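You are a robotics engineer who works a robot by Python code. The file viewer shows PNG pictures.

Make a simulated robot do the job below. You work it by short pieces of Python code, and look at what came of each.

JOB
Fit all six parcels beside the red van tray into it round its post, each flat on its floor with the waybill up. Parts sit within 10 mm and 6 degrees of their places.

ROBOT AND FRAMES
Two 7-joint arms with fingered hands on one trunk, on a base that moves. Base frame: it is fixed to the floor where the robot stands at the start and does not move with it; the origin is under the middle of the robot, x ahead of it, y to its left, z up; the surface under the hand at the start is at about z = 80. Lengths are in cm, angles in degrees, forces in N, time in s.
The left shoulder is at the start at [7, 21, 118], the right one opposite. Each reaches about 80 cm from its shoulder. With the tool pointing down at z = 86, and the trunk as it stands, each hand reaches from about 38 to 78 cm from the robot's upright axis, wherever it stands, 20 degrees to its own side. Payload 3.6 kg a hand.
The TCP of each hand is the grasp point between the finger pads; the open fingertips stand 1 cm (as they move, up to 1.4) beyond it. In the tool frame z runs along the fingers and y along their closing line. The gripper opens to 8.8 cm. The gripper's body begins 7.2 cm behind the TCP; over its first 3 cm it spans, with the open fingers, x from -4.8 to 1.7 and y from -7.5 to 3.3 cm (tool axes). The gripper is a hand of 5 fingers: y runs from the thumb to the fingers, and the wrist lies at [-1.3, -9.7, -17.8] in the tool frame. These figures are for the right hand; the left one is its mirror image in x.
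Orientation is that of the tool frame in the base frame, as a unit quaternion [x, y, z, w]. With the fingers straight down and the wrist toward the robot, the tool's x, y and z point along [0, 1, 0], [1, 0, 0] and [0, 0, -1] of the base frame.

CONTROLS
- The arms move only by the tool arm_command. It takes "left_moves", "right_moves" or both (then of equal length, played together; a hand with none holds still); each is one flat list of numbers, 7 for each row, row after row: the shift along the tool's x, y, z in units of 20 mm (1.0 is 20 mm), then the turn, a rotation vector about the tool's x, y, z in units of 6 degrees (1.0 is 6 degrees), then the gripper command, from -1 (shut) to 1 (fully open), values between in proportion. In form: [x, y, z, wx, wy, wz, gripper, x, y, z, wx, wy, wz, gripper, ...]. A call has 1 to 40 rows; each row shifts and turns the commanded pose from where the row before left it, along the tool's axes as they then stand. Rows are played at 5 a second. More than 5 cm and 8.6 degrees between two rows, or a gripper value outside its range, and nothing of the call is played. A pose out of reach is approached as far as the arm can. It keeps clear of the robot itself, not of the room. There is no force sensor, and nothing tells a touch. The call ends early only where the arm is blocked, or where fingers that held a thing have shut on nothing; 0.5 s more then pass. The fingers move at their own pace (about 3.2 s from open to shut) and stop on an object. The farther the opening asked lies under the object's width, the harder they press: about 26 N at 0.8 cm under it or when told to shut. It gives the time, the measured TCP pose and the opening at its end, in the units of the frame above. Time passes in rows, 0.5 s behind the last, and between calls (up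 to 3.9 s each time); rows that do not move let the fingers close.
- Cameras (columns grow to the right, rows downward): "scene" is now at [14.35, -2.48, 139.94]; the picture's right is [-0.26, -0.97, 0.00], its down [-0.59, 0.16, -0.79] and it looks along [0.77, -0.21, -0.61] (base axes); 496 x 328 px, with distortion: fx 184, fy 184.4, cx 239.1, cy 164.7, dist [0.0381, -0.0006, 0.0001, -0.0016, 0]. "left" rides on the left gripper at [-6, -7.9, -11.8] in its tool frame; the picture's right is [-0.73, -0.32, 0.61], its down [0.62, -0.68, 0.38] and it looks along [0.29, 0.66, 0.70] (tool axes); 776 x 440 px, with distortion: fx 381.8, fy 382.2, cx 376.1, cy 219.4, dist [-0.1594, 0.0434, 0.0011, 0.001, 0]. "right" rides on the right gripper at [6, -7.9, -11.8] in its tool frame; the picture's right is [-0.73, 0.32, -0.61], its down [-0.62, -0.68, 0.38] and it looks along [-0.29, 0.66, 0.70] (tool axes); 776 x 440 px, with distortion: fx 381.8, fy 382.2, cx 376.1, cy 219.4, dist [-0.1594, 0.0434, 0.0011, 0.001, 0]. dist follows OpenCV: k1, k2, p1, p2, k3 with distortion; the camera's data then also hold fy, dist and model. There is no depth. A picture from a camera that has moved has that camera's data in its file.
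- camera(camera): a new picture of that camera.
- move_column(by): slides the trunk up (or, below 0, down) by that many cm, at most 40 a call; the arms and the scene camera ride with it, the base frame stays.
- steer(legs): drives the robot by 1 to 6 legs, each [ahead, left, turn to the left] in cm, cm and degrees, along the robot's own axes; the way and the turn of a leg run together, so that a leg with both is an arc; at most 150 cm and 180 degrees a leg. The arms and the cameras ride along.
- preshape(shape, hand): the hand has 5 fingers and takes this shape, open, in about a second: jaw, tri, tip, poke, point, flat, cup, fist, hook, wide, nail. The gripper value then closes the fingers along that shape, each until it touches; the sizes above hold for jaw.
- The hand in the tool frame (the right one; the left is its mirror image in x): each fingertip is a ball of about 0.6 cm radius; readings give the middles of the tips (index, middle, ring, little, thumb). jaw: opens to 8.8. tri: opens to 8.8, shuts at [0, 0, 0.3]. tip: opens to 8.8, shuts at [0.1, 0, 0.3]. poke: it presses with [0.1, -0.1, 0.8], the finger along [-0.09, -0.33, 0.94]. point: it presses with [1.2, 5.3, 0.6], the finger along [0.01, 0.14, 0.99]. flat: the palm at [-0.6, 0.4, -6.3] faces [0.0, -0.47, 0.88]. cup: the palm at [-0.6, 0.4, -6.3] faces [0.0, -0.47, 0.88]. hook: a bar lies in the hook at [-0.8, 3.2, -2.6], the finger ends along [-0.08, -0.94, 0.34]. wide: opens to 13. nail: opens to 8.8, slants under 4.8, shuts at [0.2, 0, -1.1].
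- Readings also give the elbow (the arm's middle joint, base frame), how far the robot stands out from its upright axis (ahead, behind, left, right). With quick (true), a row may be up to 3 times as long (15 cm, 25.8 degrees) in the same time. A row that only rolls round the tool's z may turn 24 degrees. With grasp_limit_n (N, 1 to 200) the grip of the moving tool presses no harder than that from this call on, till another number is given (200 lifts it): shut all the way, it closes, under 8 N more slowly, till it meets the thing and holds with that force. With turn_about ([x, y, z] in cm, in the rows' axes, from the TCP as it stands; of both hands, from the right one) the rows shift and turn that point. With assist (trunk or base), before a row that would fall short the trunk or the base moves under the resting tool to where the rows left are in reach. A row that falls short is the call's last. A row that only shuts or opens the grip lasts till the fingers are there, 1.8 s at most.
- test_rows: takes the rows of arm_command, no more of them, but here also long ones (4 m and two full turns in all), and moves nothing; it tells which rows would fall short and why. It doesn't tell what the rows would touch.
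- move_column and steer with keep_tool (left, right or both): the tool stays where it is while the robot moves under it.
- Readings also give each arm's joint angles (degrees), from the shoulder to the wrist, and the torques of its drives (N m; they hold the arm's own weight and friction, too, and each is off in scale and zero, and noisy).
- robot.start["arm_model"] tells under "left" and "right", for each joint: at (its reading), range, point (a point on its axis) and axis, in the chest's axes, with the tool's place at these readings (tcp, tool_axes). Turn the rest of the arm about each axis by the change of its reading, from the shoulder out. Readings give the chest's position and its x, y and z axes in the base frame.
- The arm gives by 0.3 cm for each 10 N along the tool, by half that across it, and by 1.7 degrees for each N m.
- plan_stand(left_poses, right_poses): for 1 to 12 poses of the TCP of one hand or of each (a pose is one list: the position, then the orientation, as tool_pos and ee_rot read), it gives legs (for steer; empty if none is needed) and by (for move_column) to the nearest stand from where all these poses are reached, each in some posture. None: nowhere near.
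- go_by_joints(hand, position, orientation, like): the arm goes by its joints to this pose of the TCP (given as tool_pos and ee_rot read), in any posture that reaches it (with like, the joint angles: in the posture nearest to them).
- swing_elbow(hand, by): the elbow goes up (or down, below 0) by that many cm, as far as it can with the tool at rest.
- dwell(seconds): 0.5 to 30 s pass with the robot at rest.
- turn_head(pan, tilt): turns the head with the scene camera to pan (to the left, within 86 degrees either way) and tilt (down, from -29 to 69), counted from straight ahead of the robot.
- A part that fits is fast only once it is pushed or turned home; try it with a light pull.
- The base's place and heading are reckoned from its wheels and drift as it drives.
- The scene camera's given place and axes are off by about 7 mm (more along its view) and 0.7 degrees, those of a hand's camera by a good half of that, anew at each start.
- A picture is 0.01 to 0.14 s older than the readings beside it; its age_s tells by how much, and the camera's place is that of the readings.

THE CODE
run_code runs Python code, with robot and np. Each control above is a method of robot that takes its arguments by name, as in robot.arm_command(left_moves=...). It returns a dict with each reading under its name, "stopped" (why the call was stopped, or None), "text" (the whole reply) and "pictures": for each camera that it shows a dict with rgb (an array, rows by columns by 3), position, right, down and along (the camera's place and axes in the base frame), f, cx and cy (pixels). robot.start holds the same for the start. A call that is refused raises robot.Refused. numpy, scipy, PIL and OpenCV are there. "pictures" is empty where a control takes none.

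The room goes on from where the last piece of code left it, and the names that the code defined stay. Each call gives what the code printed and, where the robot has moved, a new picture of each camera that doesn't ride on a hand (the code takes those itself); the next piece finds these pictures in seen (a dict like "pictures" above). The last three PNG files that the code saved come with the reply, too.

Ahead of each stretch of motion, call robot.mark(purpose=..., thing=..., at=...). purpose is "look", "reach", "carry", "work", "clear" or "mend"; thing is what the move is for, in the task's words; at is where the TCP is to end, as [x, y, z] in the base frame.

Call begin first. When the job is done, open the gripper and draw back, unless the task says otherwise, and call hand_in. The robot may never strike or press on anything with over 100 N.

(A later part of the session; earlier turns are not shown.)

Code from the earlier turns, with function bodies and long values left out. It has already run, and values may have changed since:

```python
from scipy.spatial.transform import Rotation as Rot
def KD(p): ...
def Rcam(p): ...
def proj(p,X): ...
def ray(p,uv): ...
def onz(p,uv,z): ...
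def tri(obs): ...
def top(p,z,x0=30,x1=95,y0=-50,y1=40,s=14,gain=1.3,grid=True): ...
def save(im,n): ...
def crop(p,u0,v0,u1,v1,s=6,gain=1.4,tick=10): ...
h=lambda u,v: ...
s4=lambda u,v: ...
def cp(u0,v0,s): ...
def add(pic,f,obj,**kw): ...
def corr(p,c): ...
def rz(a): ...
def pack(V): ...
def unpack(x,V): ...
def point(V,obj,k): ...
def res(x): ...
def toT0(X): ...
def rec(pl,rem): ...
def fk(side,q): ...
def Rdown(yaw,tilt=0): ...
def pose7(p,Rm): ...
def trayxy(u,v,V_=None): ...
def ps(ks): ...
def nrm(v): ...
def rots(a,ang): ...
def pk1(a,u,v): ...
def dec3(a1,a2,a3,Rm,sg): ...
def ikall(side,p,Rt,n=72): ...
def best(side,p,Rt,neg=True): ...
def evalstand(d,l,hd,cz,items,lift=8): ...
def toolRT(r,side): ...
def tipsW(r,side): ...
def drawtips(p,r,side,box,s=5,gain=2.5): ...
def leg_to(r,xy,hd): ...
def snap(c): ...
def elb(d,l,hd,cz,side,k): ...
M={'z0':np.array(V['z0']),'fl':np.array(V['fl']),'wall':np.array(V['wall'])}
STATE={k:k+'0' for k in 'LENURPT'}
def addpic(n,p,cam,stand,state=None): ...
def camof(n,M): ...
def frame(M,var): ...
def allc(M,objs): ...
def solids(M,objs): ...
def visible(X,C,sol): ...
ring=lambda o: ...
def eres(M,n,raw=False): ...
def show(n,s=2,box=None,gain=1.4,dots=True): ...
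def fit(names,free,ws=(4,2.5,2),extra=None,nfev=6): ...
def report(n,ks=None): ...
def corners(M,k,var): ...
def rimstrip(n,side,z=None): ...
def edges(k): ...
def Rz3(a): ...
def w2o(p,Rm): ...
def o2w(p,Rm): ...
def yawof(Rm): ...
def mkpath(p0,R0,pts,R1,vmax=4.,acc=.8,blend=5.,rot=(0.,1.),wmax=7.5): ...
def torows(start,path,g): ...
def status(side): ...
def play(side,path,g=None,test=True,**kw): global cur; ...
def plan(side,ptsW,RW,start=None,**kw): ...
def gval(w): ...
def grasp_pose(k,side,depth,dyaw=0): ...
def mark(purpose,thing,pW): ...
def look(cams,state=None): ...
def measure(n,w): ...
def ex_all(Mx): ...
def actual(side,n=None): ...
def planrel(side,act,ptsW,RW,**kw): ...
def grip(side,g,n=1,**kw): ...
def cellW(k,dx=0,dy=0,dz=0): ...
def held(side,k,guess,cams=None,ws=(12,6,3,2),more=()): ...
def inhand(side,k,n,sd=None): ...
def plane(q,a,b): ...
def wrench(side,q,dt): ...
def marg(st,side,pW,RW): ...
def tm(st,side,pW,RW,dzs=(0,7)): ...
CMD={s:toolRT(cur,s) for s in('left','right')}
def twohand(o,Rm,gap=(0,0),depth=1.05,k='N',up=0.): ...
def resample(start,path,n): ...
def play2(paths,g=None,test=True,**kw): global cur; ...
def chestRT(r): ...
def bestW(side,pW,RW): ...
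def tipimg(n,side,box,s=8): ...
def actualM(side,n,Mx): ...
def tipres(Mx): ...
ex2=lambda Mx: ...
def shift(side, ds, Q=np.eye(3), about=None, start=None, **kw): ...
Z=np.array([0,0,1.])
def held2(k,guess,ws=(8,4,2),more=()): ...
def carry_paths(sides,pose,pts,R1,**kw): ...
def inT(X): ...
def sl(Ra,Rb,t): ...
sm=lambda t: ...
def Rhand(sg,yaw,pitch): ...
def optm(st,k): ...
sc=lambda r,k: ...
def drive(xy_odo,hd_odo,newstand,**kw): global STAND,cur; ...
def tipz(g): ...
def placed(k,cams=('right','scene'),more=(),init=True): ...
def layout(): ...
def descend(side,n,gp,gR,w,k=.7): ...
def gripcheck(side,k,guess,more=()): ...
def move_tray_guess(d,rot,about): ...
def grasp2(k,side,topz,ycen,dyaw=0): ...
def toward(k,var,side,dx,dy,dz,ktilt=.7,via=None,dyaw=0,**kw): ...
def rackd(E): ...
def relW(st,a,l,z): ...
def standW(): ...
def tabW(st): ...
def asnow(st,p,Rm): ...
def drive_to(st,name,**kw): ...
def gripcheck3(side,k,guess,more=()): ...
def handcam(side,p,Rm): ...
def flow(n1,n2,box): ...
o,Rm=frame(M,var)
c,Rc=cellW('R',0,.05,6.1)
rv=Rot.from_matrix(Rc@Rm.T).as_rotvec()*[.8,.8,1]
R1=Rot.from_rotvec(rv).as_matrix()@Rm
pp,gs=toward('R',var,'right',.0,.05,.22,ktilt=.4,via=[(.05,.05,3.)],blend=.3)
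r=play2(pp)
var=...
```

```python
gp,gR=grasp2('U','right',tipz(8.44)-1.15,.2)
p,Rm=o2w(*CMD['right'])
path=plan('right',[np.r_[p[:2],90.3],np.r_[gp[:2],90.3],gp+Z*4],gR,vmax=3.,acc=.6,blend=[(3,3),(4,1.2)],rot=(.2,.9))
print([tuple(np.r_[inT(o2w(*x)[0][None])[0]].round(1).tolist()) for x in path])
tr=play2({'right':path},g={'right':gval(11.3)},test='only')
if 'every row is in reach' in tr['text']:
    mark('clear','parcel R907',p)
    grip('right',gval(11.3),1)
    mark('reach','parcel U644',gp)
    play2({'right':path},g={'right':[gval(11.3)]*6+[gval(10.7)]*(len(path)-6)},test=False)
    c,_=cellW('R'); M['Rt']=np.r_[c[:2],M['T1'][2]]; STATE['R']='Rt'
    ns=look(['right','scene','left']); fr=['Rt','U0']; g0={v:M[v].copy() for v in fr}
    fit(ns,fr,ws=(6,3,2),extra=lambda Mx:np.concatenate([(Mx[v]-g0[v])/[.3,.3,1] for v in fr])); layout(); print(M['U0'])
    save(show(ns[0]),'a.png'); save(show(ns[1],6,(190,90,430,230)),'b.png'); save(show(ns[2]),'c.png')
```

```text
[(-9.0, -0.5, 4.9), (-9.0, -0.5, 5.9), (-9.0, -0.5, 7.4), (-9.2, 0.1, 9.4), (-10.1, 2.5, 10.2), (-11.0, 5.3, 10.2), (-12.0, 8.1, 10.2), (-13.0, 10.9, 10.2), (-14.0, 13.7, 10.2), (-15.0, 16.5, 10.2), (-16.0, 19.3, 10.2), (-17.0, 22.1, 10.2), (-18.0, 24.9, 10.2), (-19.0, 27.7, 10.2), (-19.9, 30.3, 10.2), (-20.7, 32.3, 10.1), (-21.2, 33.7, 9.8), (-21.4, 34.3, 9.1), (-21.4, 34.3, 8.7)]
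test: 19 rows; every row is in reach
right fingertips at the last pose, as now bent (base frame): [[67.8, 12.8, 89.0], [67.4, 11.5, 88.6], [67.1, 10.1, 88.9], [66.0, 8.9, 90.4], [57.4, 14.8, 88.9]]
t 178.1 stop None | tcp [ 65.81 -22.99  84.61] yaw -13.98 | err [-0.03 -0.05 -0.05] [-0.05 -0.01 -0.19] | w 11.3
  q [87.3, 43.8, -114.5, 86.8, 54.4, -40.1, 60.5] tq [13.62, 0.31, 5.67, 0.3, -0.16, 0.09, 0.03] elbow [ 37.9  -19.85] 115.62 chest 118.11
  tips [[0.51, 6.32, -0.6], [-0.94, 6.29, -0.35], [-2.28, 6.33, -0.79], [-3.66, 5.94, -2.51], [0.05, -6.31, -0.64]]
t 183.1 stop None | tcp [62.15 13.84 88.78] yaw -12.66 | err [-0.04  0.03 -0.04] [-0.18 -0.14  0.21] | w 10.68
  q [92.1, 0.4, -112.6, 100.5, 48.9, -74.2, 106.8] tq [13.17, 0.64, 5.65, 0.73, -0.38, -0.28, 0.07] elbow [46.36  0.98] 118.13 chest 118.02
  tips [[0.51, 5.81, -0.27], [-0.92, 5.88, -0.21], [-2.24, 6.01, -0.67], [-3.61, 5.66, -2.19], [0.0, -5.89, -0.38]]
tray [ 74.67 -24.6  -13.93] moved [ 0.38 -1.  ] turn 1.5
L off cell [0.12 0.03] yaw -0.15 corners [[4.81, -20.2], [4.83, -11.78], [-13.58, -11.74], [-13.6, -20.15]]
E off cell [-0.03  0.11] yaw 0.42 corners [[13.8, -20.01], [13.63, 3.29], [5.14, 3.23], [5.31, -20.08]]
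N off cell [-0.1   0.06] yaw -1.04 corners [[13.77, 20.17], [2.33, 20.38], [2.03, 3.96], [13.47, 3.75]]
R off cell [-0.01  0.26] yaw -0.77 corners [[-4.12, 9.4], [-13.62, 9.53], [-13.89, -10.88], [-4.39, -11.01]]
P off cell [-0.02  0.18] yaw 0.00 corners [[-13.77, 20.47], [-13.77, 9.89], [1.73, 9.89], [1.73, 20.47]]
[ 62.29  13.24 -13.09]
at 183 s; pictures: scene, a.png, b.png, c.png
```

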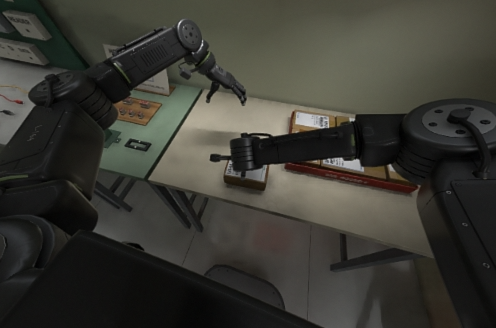

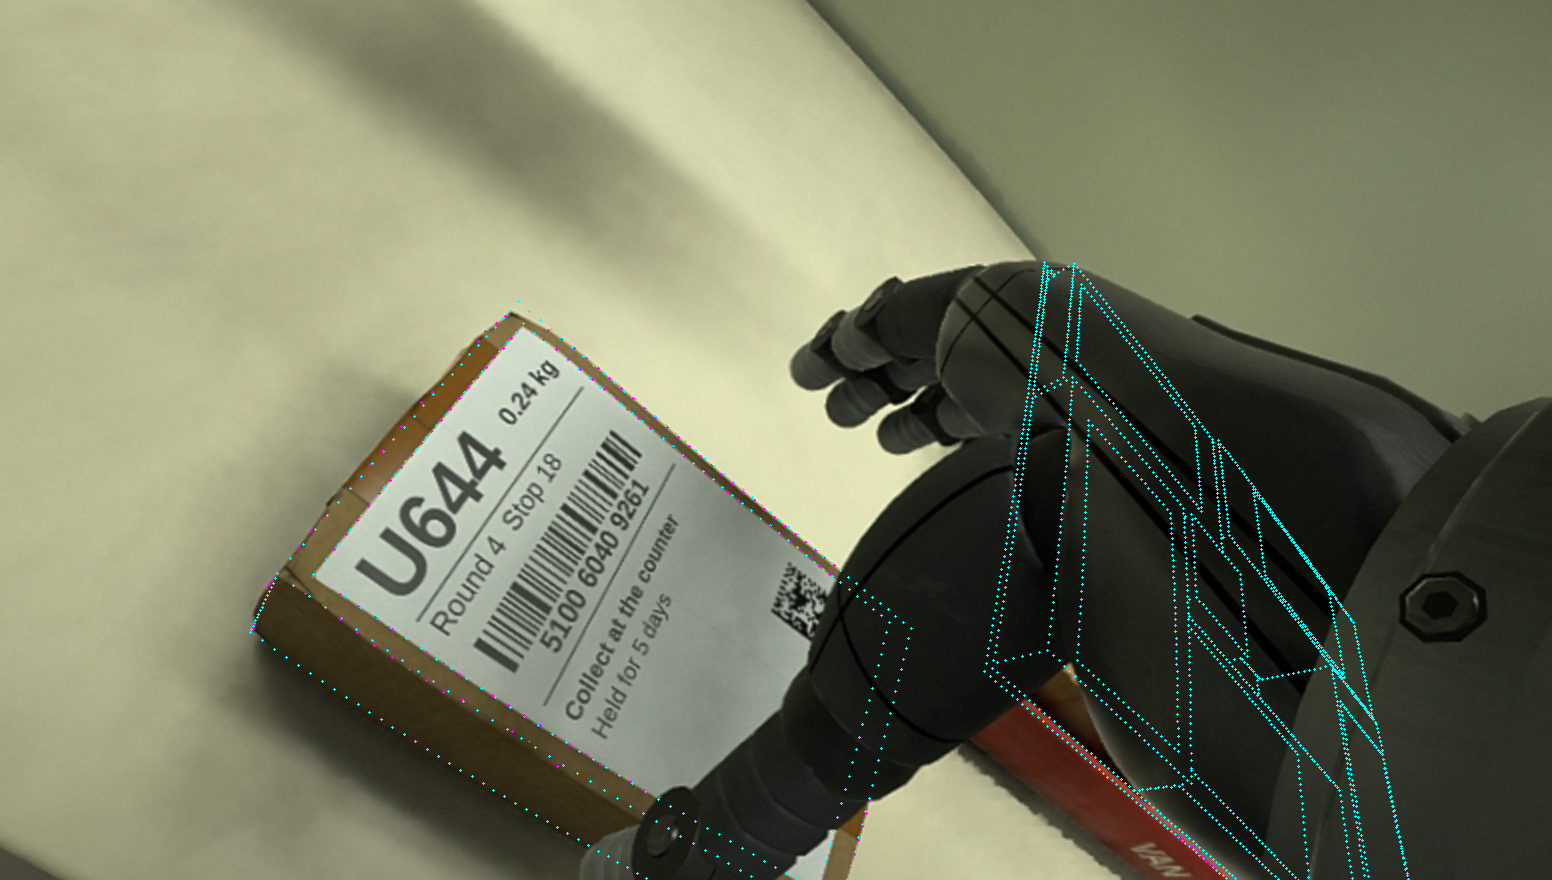

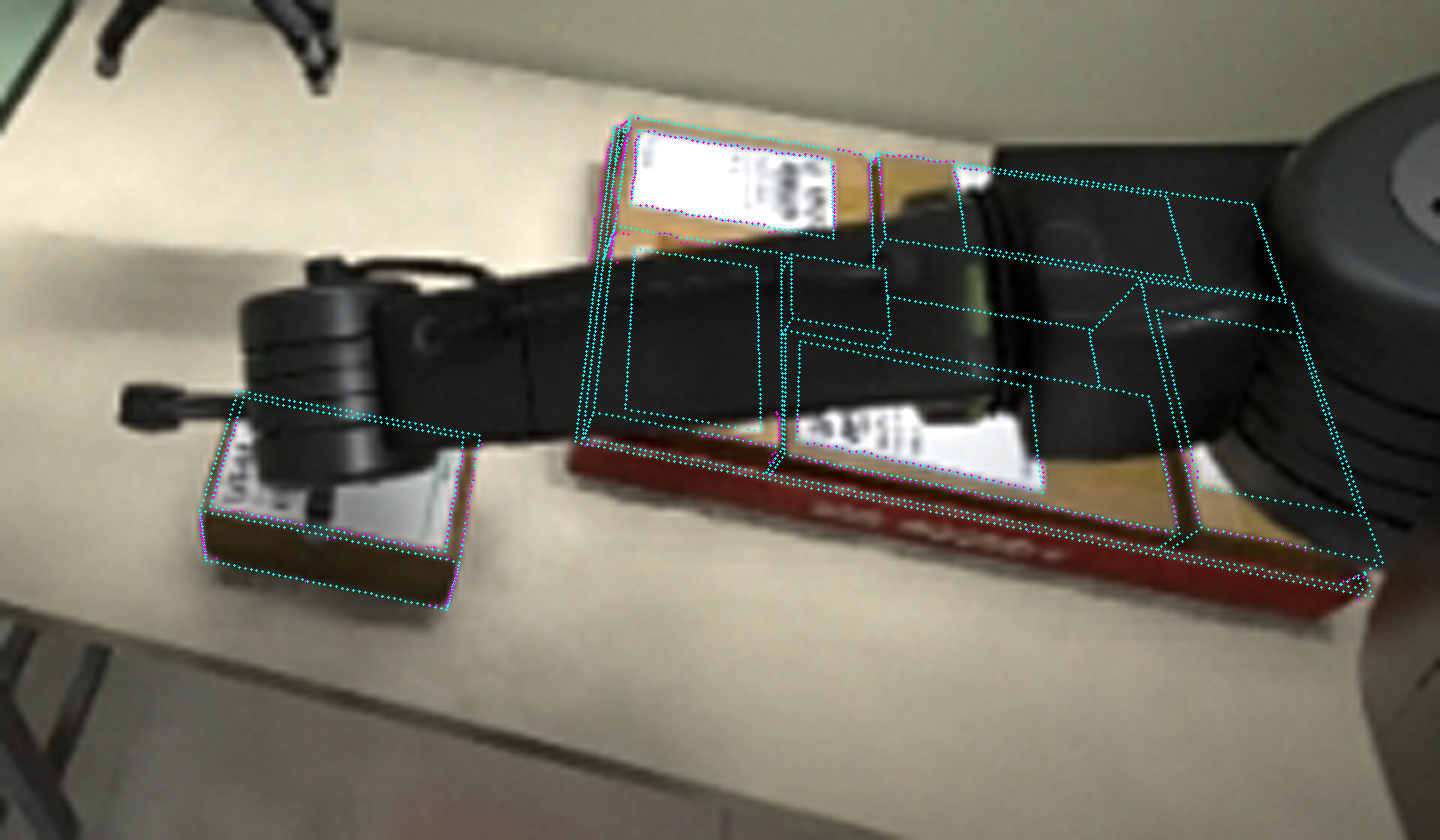

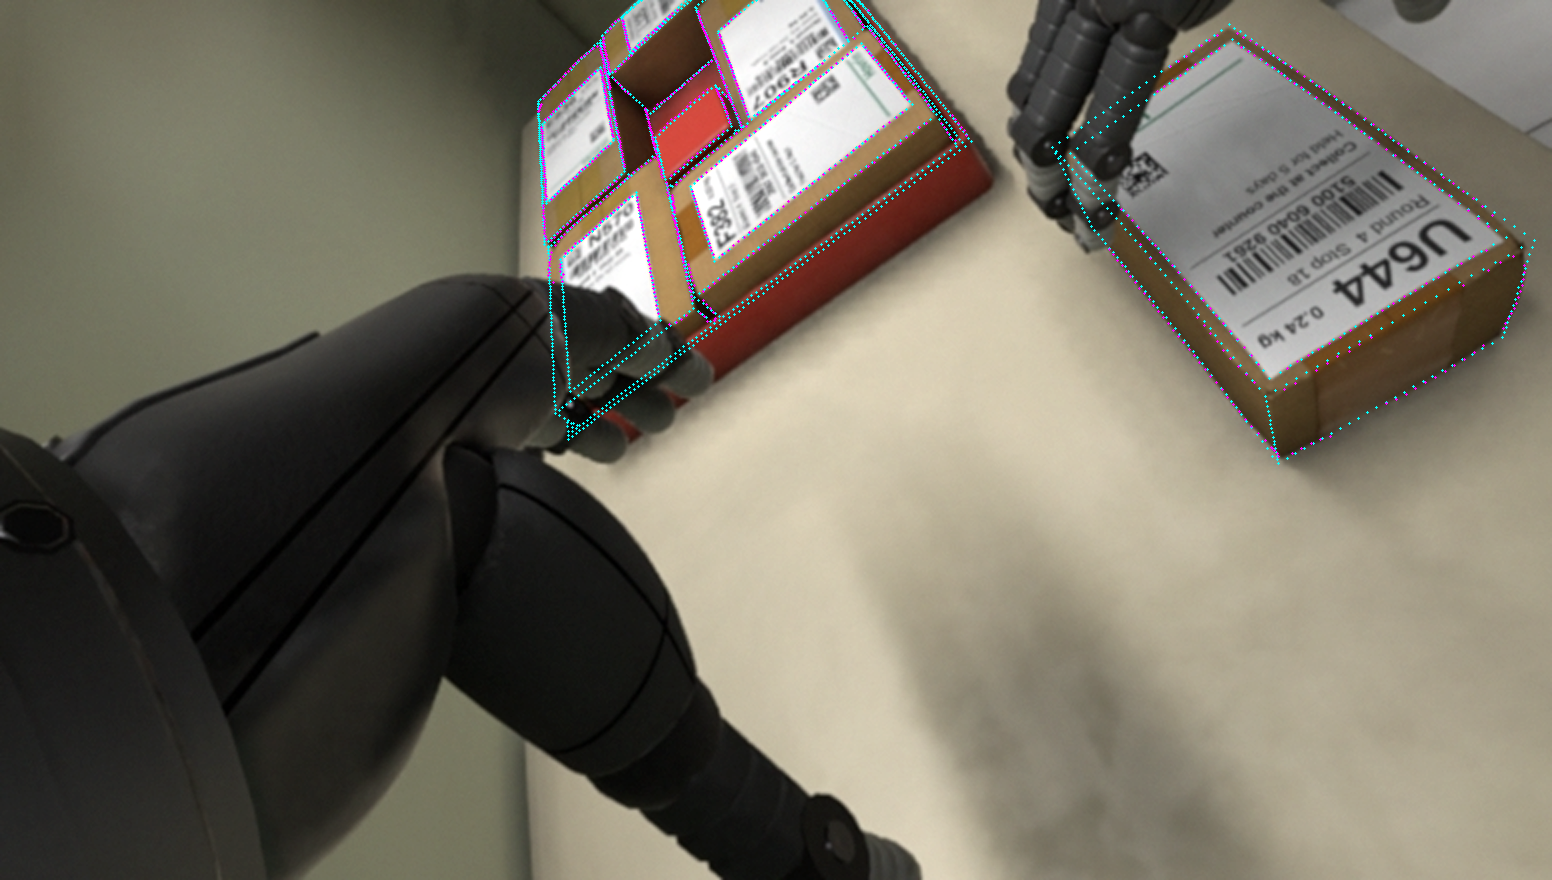

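```python
gp,gR=grasp2('U','right',tipz(8.44)-1.15,.15)
mark('reach','parcel U644',gp)
r=descend('right',ns[0],gp,gR,10.7)
if r is None:
    grip('right',-1,2,grasp_limit_n=200)
    ns,var=gripcheck3('right','U',frame(M,'U0'))
```

```text
offset [-0.04  0.07 -0.14]
test: 7 rows; every row is in reach
right fingertips at the last pose, as now bent (base frame): [[68.4, 12.6, 85.3], [68.0, 11.2, 85.2], [67.8, 9.9, 85.6], [67.1, 8.7, 87.2], [56.8, 14.9, 85.4]]
t 185.2 stop None | tcp [62.2  13.75 84.93] yaw -13.23 | err [-0.08  0.04  0.01] [-0.08 -0.21 -0.12] | w 10.68
  q [88.3, -1.2, -116.2, 97.1, 45.3, -72.1, 109.0] tq [12.48, -0.29, 5.48, 0.73, -0.34, -0.25, 0.03] elbow [46.15  1.97] 116.1 chest 117.98
  tips [[0.51, 5.81, -0.27], [-0.92, 5.88, -0.21], [-2.24, 6.01, -0.67], [-3.61, 5.66, -2.19], [0.0, -5.89, -0.38]]
t 186.9 stop None | tcp [62.26 13.66 85.02] yaw -13.14 | err [-0.02 -0.05  0.1 ] [ 0.03  0.02 -0.03] | w 8.32
  q [88.5, -1.0, -116.0, 97.2, 45.6, -71.9, 108.7] tq [12.02, 0.09, 4.66, 0.59, -0.05, -0.17, 0.05] elbow [46.28  1.49] 115.78 chest 117.98
  tips [[0.49, 4.89, 0.17], [-0.89, 4.79, 0.34], [-2.28, 4.8, -0.06], [-3.54, 4.24, -1.32], [-0.03, -4.79, 0.21]]
Uh53 [ 62.27  13.25  80.14  -0.21  -0.07 -13.15] sd [0.03 0.03 0.03 0.17 0.18 0.11] 
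  top centre in tool [-0.45  0.2  -0.73] up in tool (deg) [ 0.13 -0.06] yaw rel -0.01 j [-0.09  0.03 -0.14  0.1   0.15  0.  ]
  from its cell (far,left,up) [-21.65  37.76  -0.47] rot [-0.21 -0.07  0.78]
tips in parcel [[4.69, 0.94, 4.77], [4.59, -0.44, 4.6], [4.6, -1.83, 5.0], [4.04, -3.09, 6.26], [-4.99, 0.42, 4.74]] half [4.22 7.18] h 5.6738034223413
tips in tray [[-16.47, 34.78, 4.84], [-16.56, 33.4, 4.67], [-16.53, 32.01, 5.07], [-17.07, 30.74, 6.33], [-26.15, 34.13, 4.8]]
bottom in tray [[-17.03, 41.0, 0.04], [-25.47, 40.88, 0.03], [-25.27, 26.52, 0.08], [-16.83, 26.64, 0.09]]
at 187 s; pictures: scene, a.png, c.png
```

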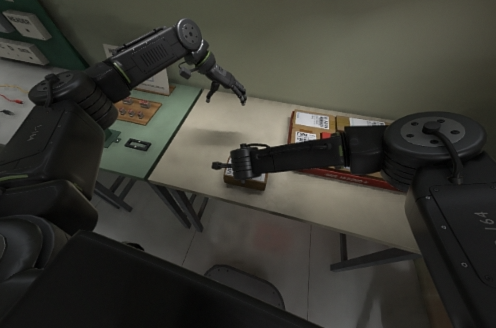

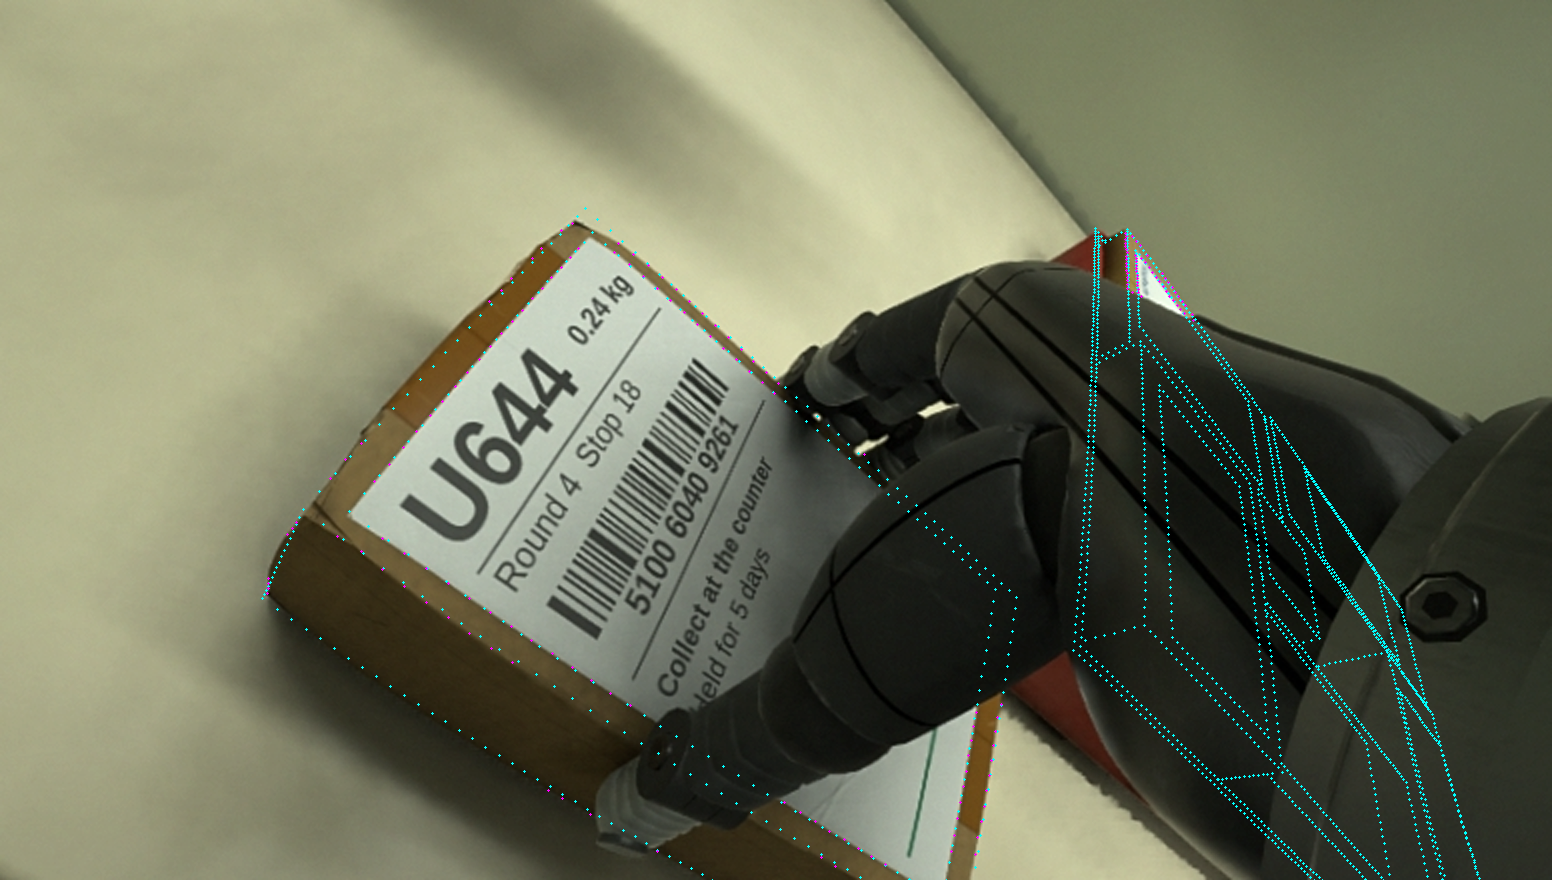

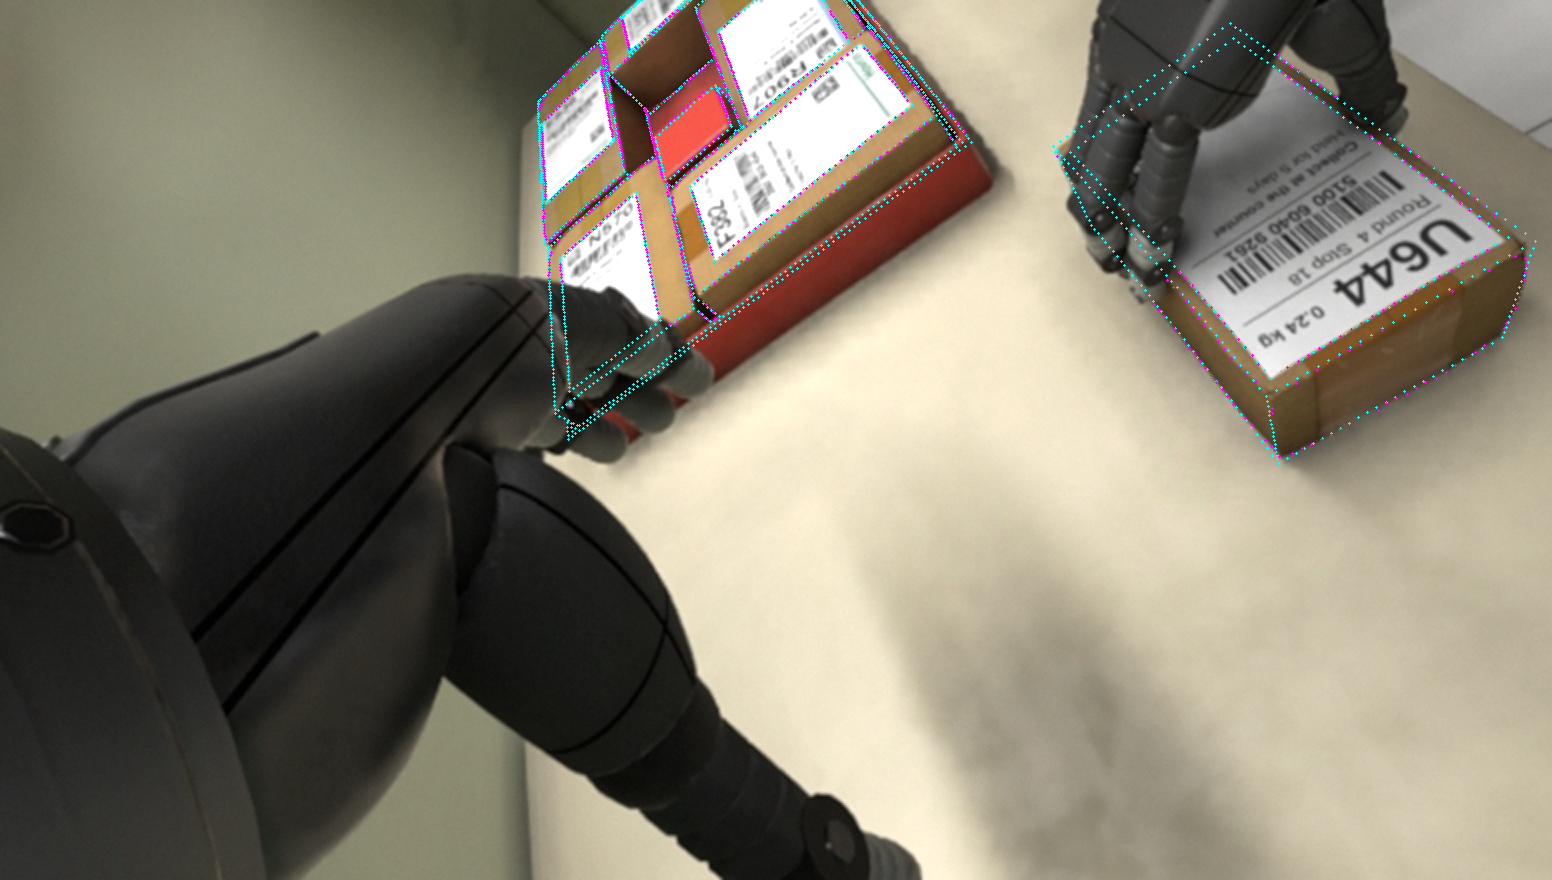

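```python
c,Rc=cellW('U')
mark('carry','parcel U644',c+Z*5.5)
play2({'right':shift('right',[Z*2.6],vmax=.9,acc=.35)})
o,Rm=frame(M,var)
ns,var=gripcheck3('right','U',(o+Z*2.3,Rm))
```

```text
test: 6 rows; every row is in reach
right fingertips at the last pose, as now bent (base frame): [[67.4, 12.8, 87.3], [67.0, 11.5, 87.2], [66.6, 10.1, 87.5], [65.7, 9.0, 88.8], [57.9, 14.7, 87.3]]
t 188.6 stop None | tcp [62.25 13.57 87.47] yaw -13.07 | err [-0.03 -0.14 -0.05] [-0.08 -0.21  0.04] | w 8.31
  q [90.8, 0.0, -113.6, 99.4, 47.8, -73.9, 107.6] tq [13.98, -0.41, 6.36, 0.49, -0.55, -0.28, 0.07] elbow [46.39  1.24] 117.22 chest 117.97
  tips [[0.49, 4.89, 0.17], [-1.0, 4.82, 0.28], [-2.37, 4.82, 0.06], [-3.54, 4.24, -1.32], [-0.03, -4.79, 0.21]]
Uh54 [ 62.26  13.08  82.5   -1.75  -0.44 -13.79] sd [0.03 0.03 0.03 0.17 0.19 0.11] 
  top centre in tool [-0.35  0.15 -0.66] up in tool (deg) [ 1.64 -0.19] yaw rel -0.64 j [-0.07  0.02 -0.09  0.03  0.15  0.07]
  from its cell (far,left,up) [-21.62  37.58   1.89] rot [-1.75 -0.44  0.12]
tips in parcel [[4.73, 0.92, 4.85], [4.67, -0.57, 4.7], [4.69, -1.95, 4.88], [4.13, -3.16, 6.23], [-4.95, 0.29, 4.83]] half [4.22 7.18] h 5.6738034223413
tips in tray [[-16.43, 34.66, 7.28], [-16.48, 33.17, 7.17], [-16.47, 31.8, 7.39], [-17.03, 30.62, 8.77], [-26.11, 34.01, 7.2]]
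bottom in tray [[-16.91, 40.77, 2.23], [-25.35, 40.75, 2.17], [-25.32, 26.4, 2.61], [-16.88, 26.42, 2.67]]
at 189 s; pictures: scene, a.png, c.png
```

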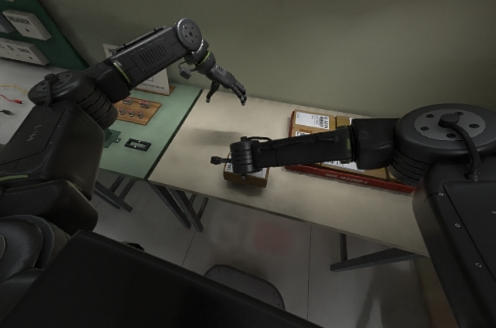

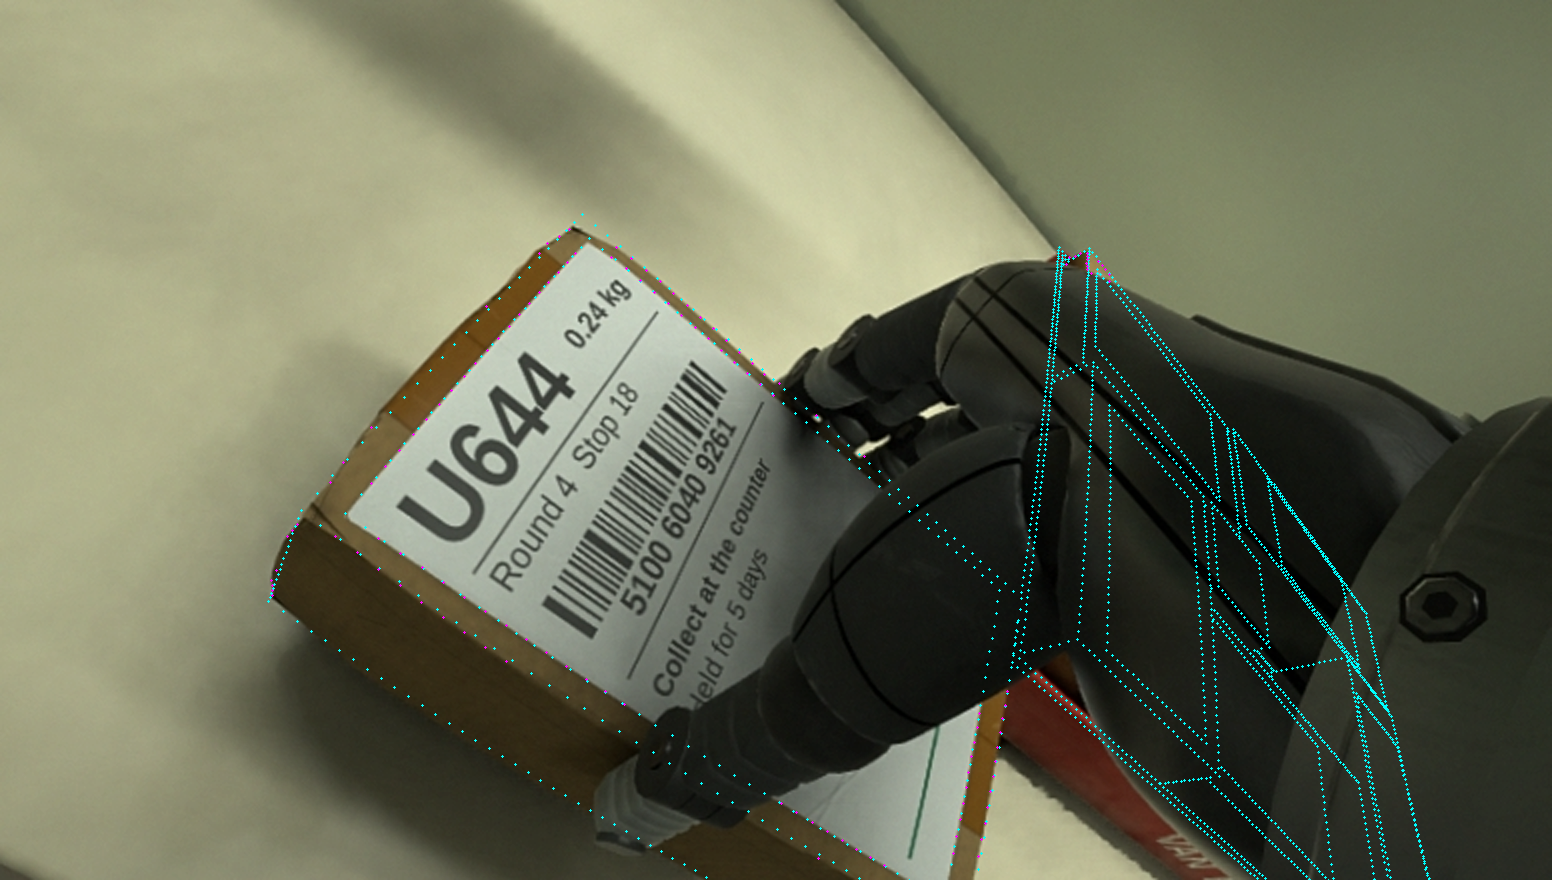

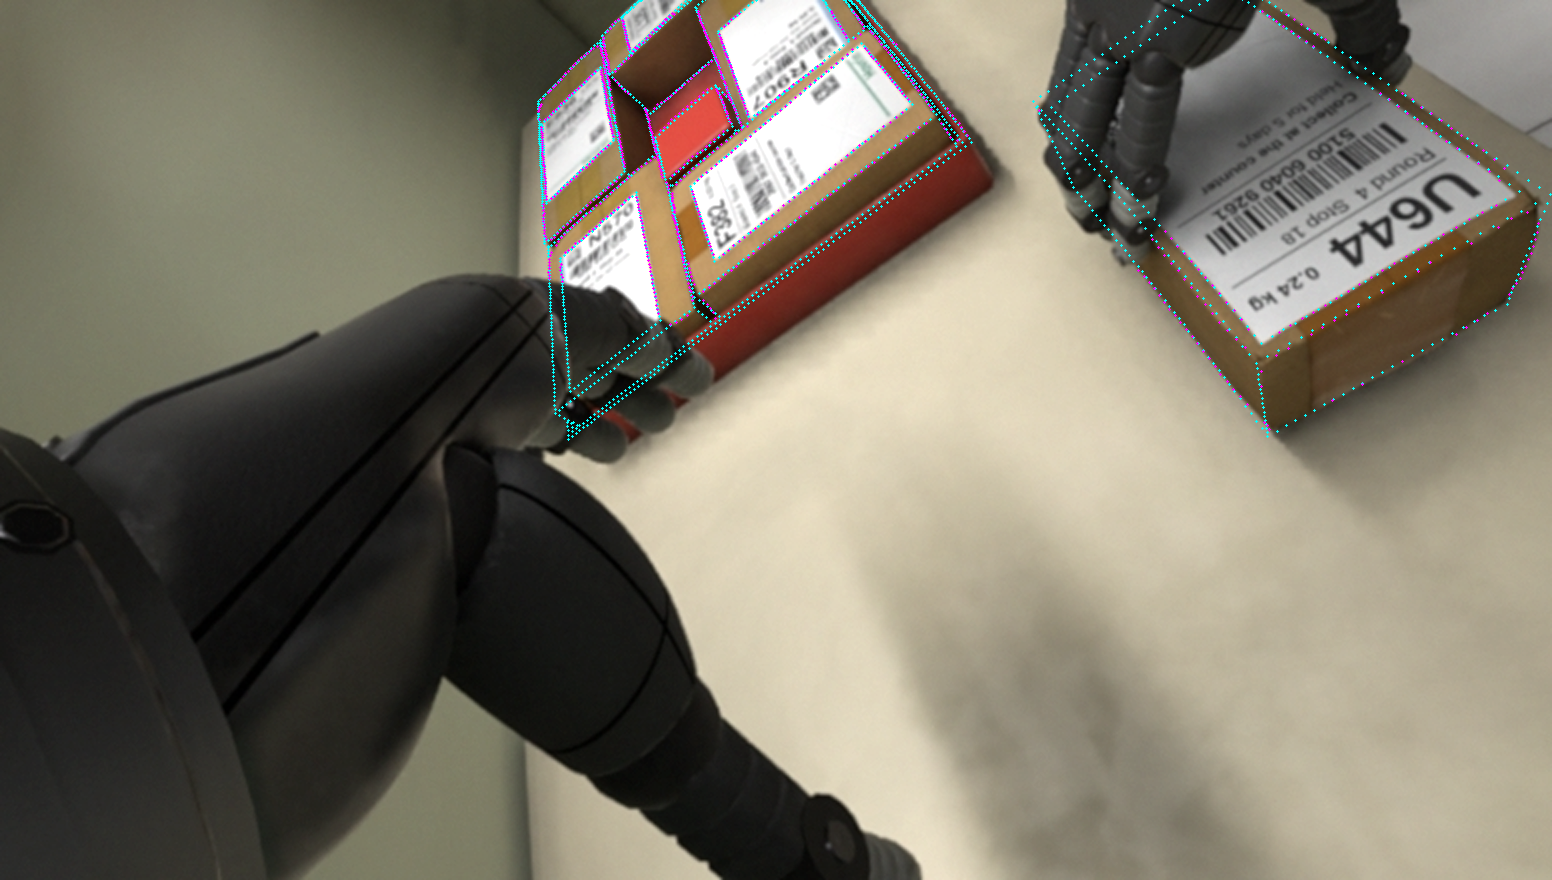

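```python
o,Rm=frame(M,var); c,Rc=cellW('U',.1,0,6.2)
rv=Rot.from_matrix(Rc@Rm.T).as_rotvec()*[.8,.8,1]; R1=Rot.from_rotvec(rv).as_matrix()@Rm
pp=carry_paths(['right'],(o,Rm),[np.r_[o[:2],88.4],np.r_[c[:2],88.4],c],R1,vmax=2.4,acc=.35,blend=[(3,3.5),(4,1.2)],rot=(.1,.9))
r=play2(pp)
if r is None:
    ns,var=gripcheck3('right','U',(c,R1),more=['Rt']); layout(); save(show(ns[1],9,(270,90,430,200)),'b.png'); save(show(ns[2],5,(250,0,510,170)),'c.png')
```

```text
test: 27 rows; every row is in reach
right fingertips at the last pose, as now bent (base frame): [[79.0, -29.1, 91.7], [78.5, -30.6, 91.6], [78.2, -31.9, 91.8], [77.3, -33.0, 93.1], [69.4, -27.3, 91.7]]
t 195.2 stop None | tcp [ 74.22 -28.2   92.1 ] yaw -13.48 | err [-0.1  -0.08  0.26] [-0.12 -0.12 -0.25] | w 8.3
  q [91.8, 33.2, -111.8, 57.8, 88.1, -38.3, 25.8] tq [17.74, 0.32, 5.42, -0.64, -0.09, 0.48, 0.1] elbow [ 41.55 -15.42] 117.78 chest 117.97
  tips [[0.56, 4.94, 0.16], [-0.92, 4.82, 0.41], [-2.23, 4.81, 0.12], [-3.54, 4.24, -1.32], [0.15, -4.79, 0.28]]
Uh55 [ 74.3  -28.69  86.92  -0.01   0.25 -13.99] sd [0.02 0.02 0.02 0.13 0.18 0.14] 
  top centre in tool [-0.51  0.21 -0.62] up in tool (deg) [ 1.25 -0.01] yaw rel -0.52 j [-0.13  0.01  0.06  0.04  0.05 -0.01]
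  from its cell (far,left,up) [ 0.12 -0.06  6.32] rot [-0.01  0.25 -0.07]
tips in parcel [[4.72, 1.13, 4.91], [4.61, -0.34, 4.63], [4.61, -1.66, 4.89], [4.06, -3.01, 6.3], [-5.01, 0.64, 4.79]] half [4.22 7.18] h 5.6738034223413
tips in tray [[5.36, -2.93, 11.74], [5.25, -4.41, 11.46], [5.26, -5.72, 11.72], [4.7, -7.07, 13.13], [-4.36, -3.42, 11.66]]
bottom in tray [[4.85, 3.12, 6.83], [-3.59, 3.13, 6.86], [-3.61, -11.23, 6.87], [4.83, -11.24, 6.83]]
tray [ 74.67 -24.6  -13.93] moved [ 0.38 -1.  ] turn 1.5
L off cell [0.12 0.03] yaw -0.15 corners [[4.81, -20.2], [4.83, -11.78], [-13.58, -11.74], [-13.6, -20.15]]
E off cell [-0.03  0.11] yaw 0.42 corners [[13.8, -20.01], [13.63, 3.29], [5.14, 3.23], [5.31, -20.08]]
N off cell [-0.1   0.06] yaw -1.04 corners [[13.77, 20.17], [2.33, 20.38], [2.03, 3.96], [13.47, 3.75]]
R off cell [0.01 0.23] yaw -0.78 corners [[-4.1, 9.38], [-13.6, 9.51], [-13.87, -10.91], [-4.38, -11.04]]
P off cell [-0.02  0.18] yaw 0.00 corners [[-13.77, 20.47], [-13.77, 9.89], [1.73, 9.89], [1.73, 20.47]]
at 195 s; pictures: scene, a.png, b.png, c.png
```

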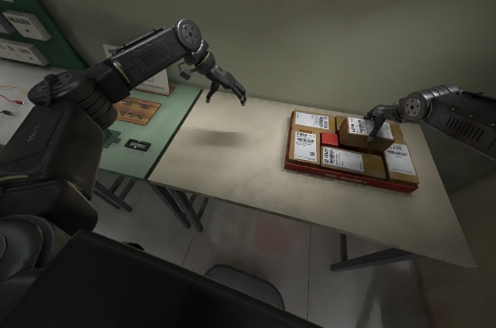

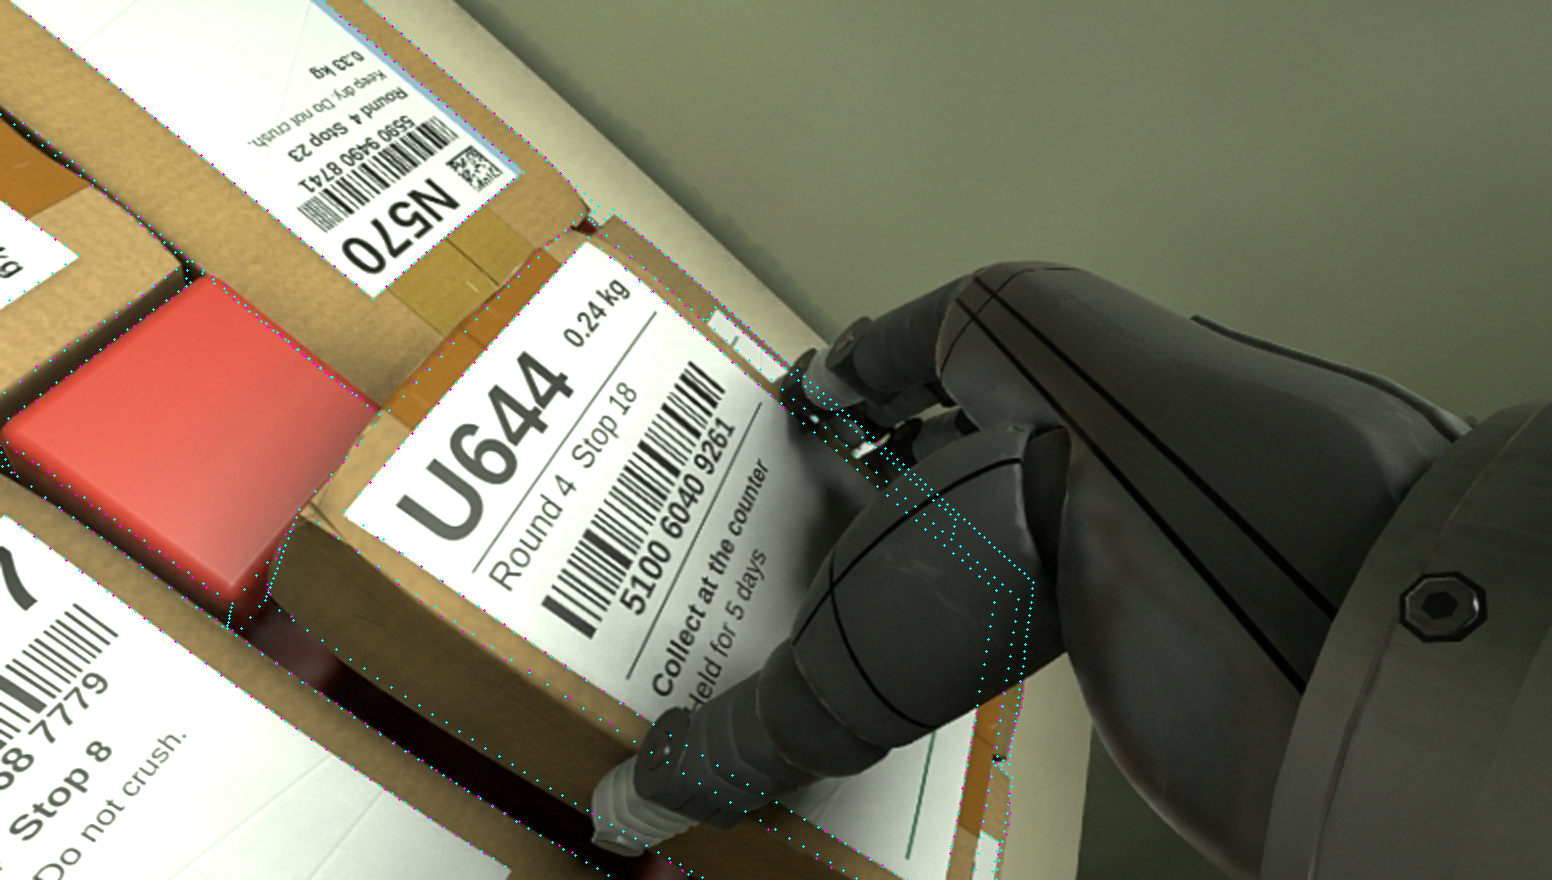

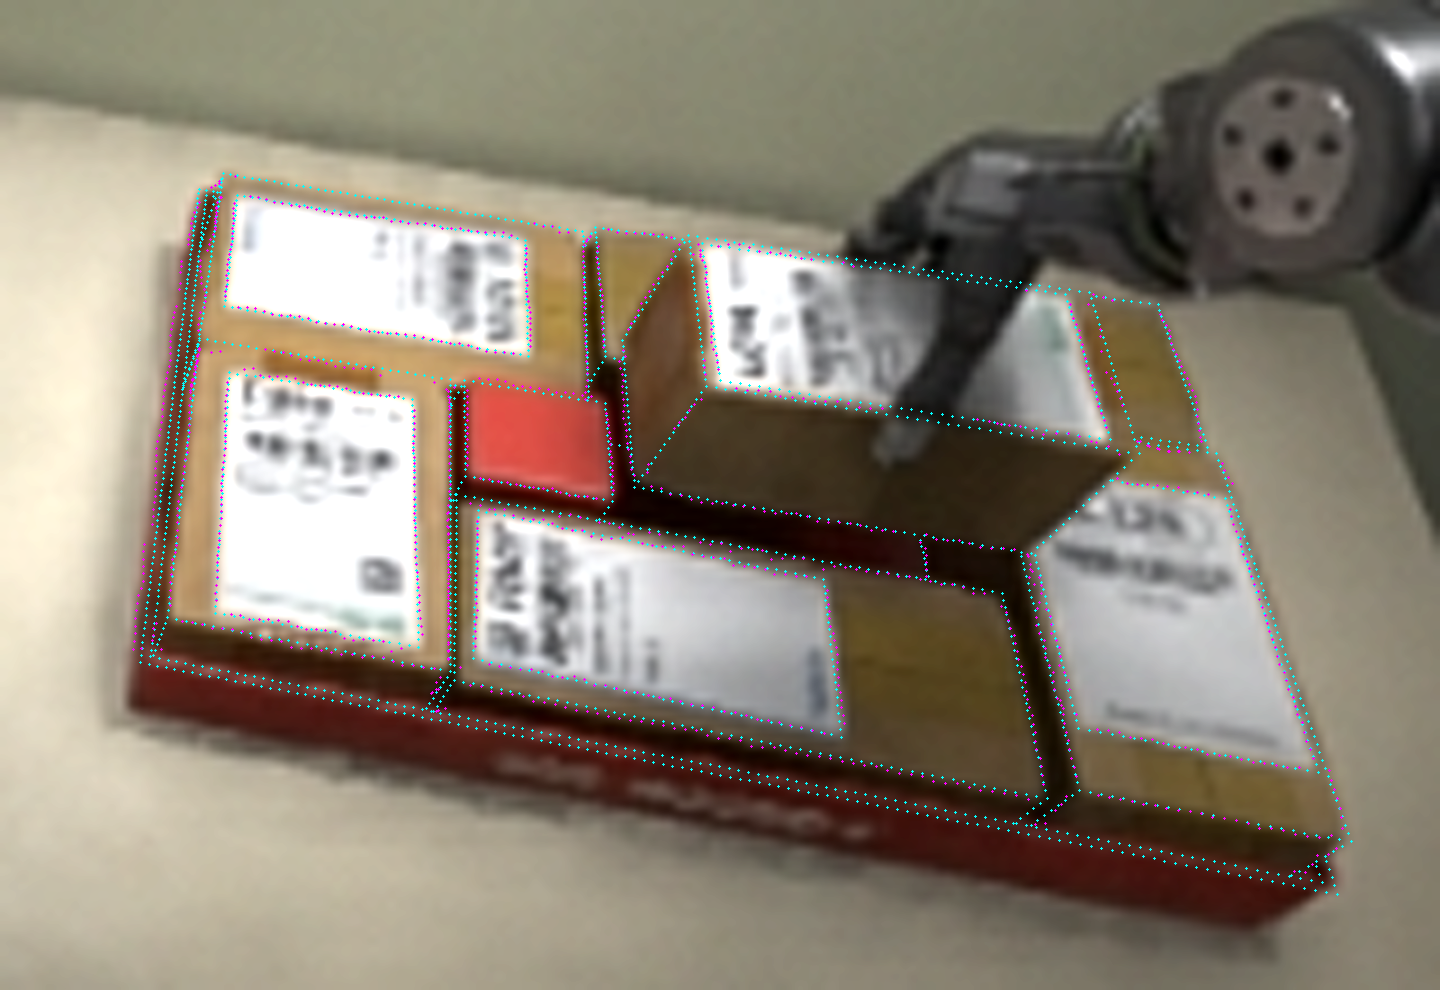

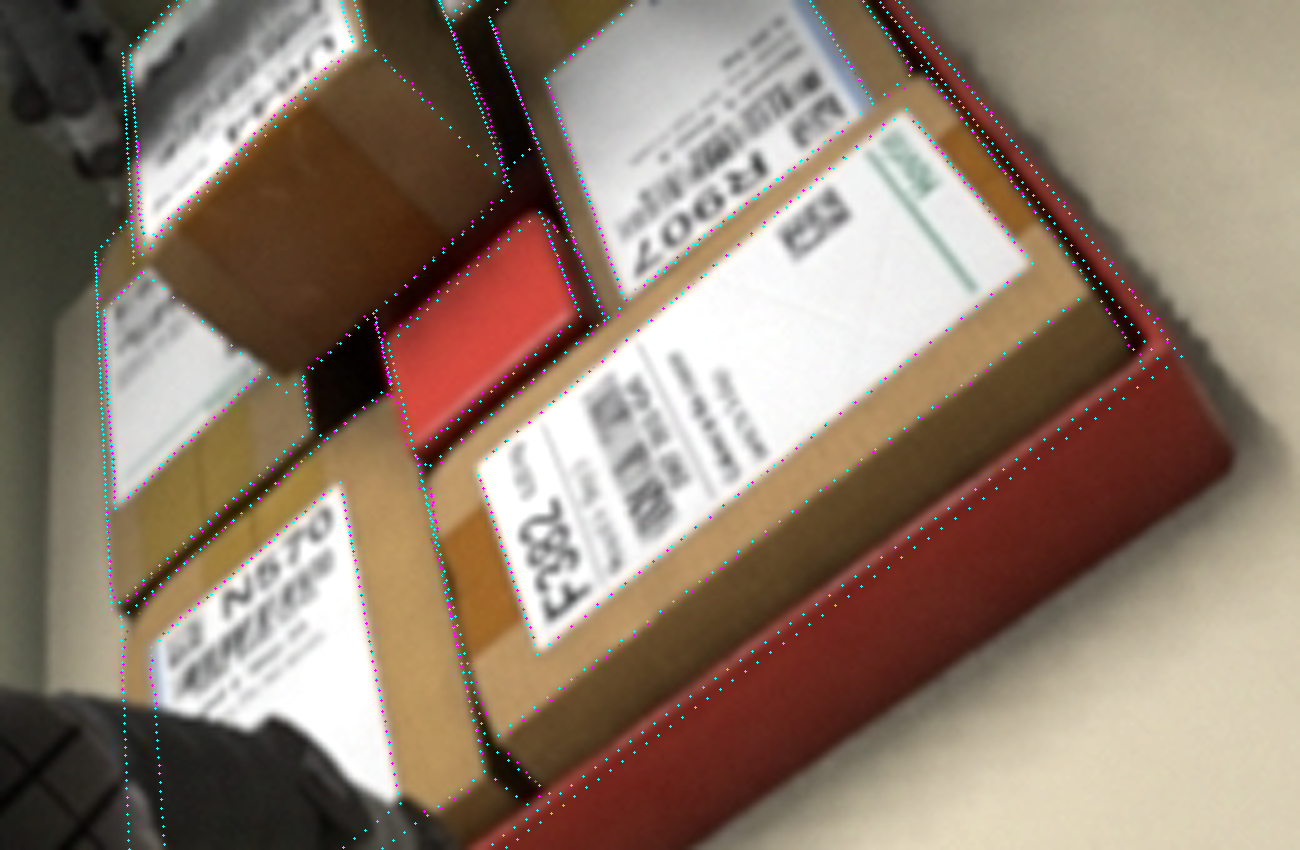

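```python
pp,gs=toward('U',var,'right',-.08,-.05,1.1,ktilt=.3,via=[(-.08,-.05,5.5)],blend=.4,vmax=1.)
r=play2(pp)
if r is None:
    ns,var=gripcheck3('right','U',gs,more=['Rt','Et']); layout(); save(show(ns[1],9,(270,90,430,200)),'b.png'); save(show(ns[2],5,(250,0,510,170)),'c.png')
```

```text
test: 9 rows; every row is in reach
right fingertips at the last pose, as now bent (base frame): [[78.9, -29.1, 86.5], [78.4, -30.4, 86.3], [78.0, -31.8, 86.5], [77.1, -32.9, 87.9], [69.3, -27.1, 86.5]]
t 197.3 stop None | tcp [ 74.08 -28.11  86.67] yaw -13.55 | err [-0.04 -0.05  0.05] [-0.09  0.11 -0.38] | w 8.75
  q [86.5, 30.8, -113.9, 53.8, 88.2, -32.4, 25.9] tq [17.04, -0.15, 4.99, -1.16, 0.06, 0.62, 0.11] elbow [ 41.98 -14.35] 115.41 chest 118.18
  tips [[0.49, 4.88, 0.19], [-0.92, 4.82, 0.41], [-2.31, 4.8, 0.07], [-3.54, 4.24, -1.32], [-0.1, -4.81, 0.17]]
Uh56 [ 74.04 -28.6   81.59  -0.51  -0.06 -13.24] sd [0.02 0.02 0.02 0.1  0.18 0.14] 
  top centre in tool [-0.52  0.04 -0.63] up in tool (deg) [ 1.69 -0.5 ] yaw rel 0.23 j [-0.1  -0.05  0.    0.05  0.04 -0.08]
  from its cell (far,left,up) [-0.15 -0.03  0.98] rot [-0.51 -0.07  0.69]
tips in parcel [[4.84, 1.01, 4.84], [4.77, -0.39, 4.58], [4.74, -1.79, 4.88], [4.19, -3.06, 6.24], [-4.86, 0.46, 4.93]] half [4.22 7.18] h 5.6738034223413
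tips in tray [[5.16, -2.92, 6.35], [5.11, -4.32, 6.1], [5.11, -5.72, 6.41], [4.57, -6.98, 7.78], [-4.52, -3.58, 6.43]]
bottom in tray [[4.48, 3.2, 1.45], [-3.96, 3.1, 1.44], [-3.79, -11.25, 1.57], [4.65, -11.15, 1.58]]
tray [ 74.67 -24.6  -13.93] moved [ 0.38 -1.  ] turn 1.5
L off cell [0.12 0.03] yaw -0.15 corners [[4.81, -20.2], [4.83, -11.78], [-13.58, -11.74], [-13.6, -20.15]]
E off cell [-0.09  0.06] yaw 0.44 corners [[13.74, -20.06], [13.57, 3.25], [5.07, 3.18], [5.25, -20.12]]
N off cell [-0.1   0.06] yaw -1.04 corners [[13.77, 20.17], [2.33, 20.38], [2.03, 3.96], [13.47, 3.75]]
R off cell [-0.11  0.25] yaw -0.55 corners [[-4.26, 9.42], [-13.76, 9.51], [-13.96, -10.91], [-4.46, -11.0]]
P off cell [-0.02  0.18] yaw 0.00 corners [[-13.77, 20.47], [-13.77, 9.89], [1.73, 9.89], [1.73, 20.47]]
at 197 s; pictures: scene, a.png, b.png, c.png
```

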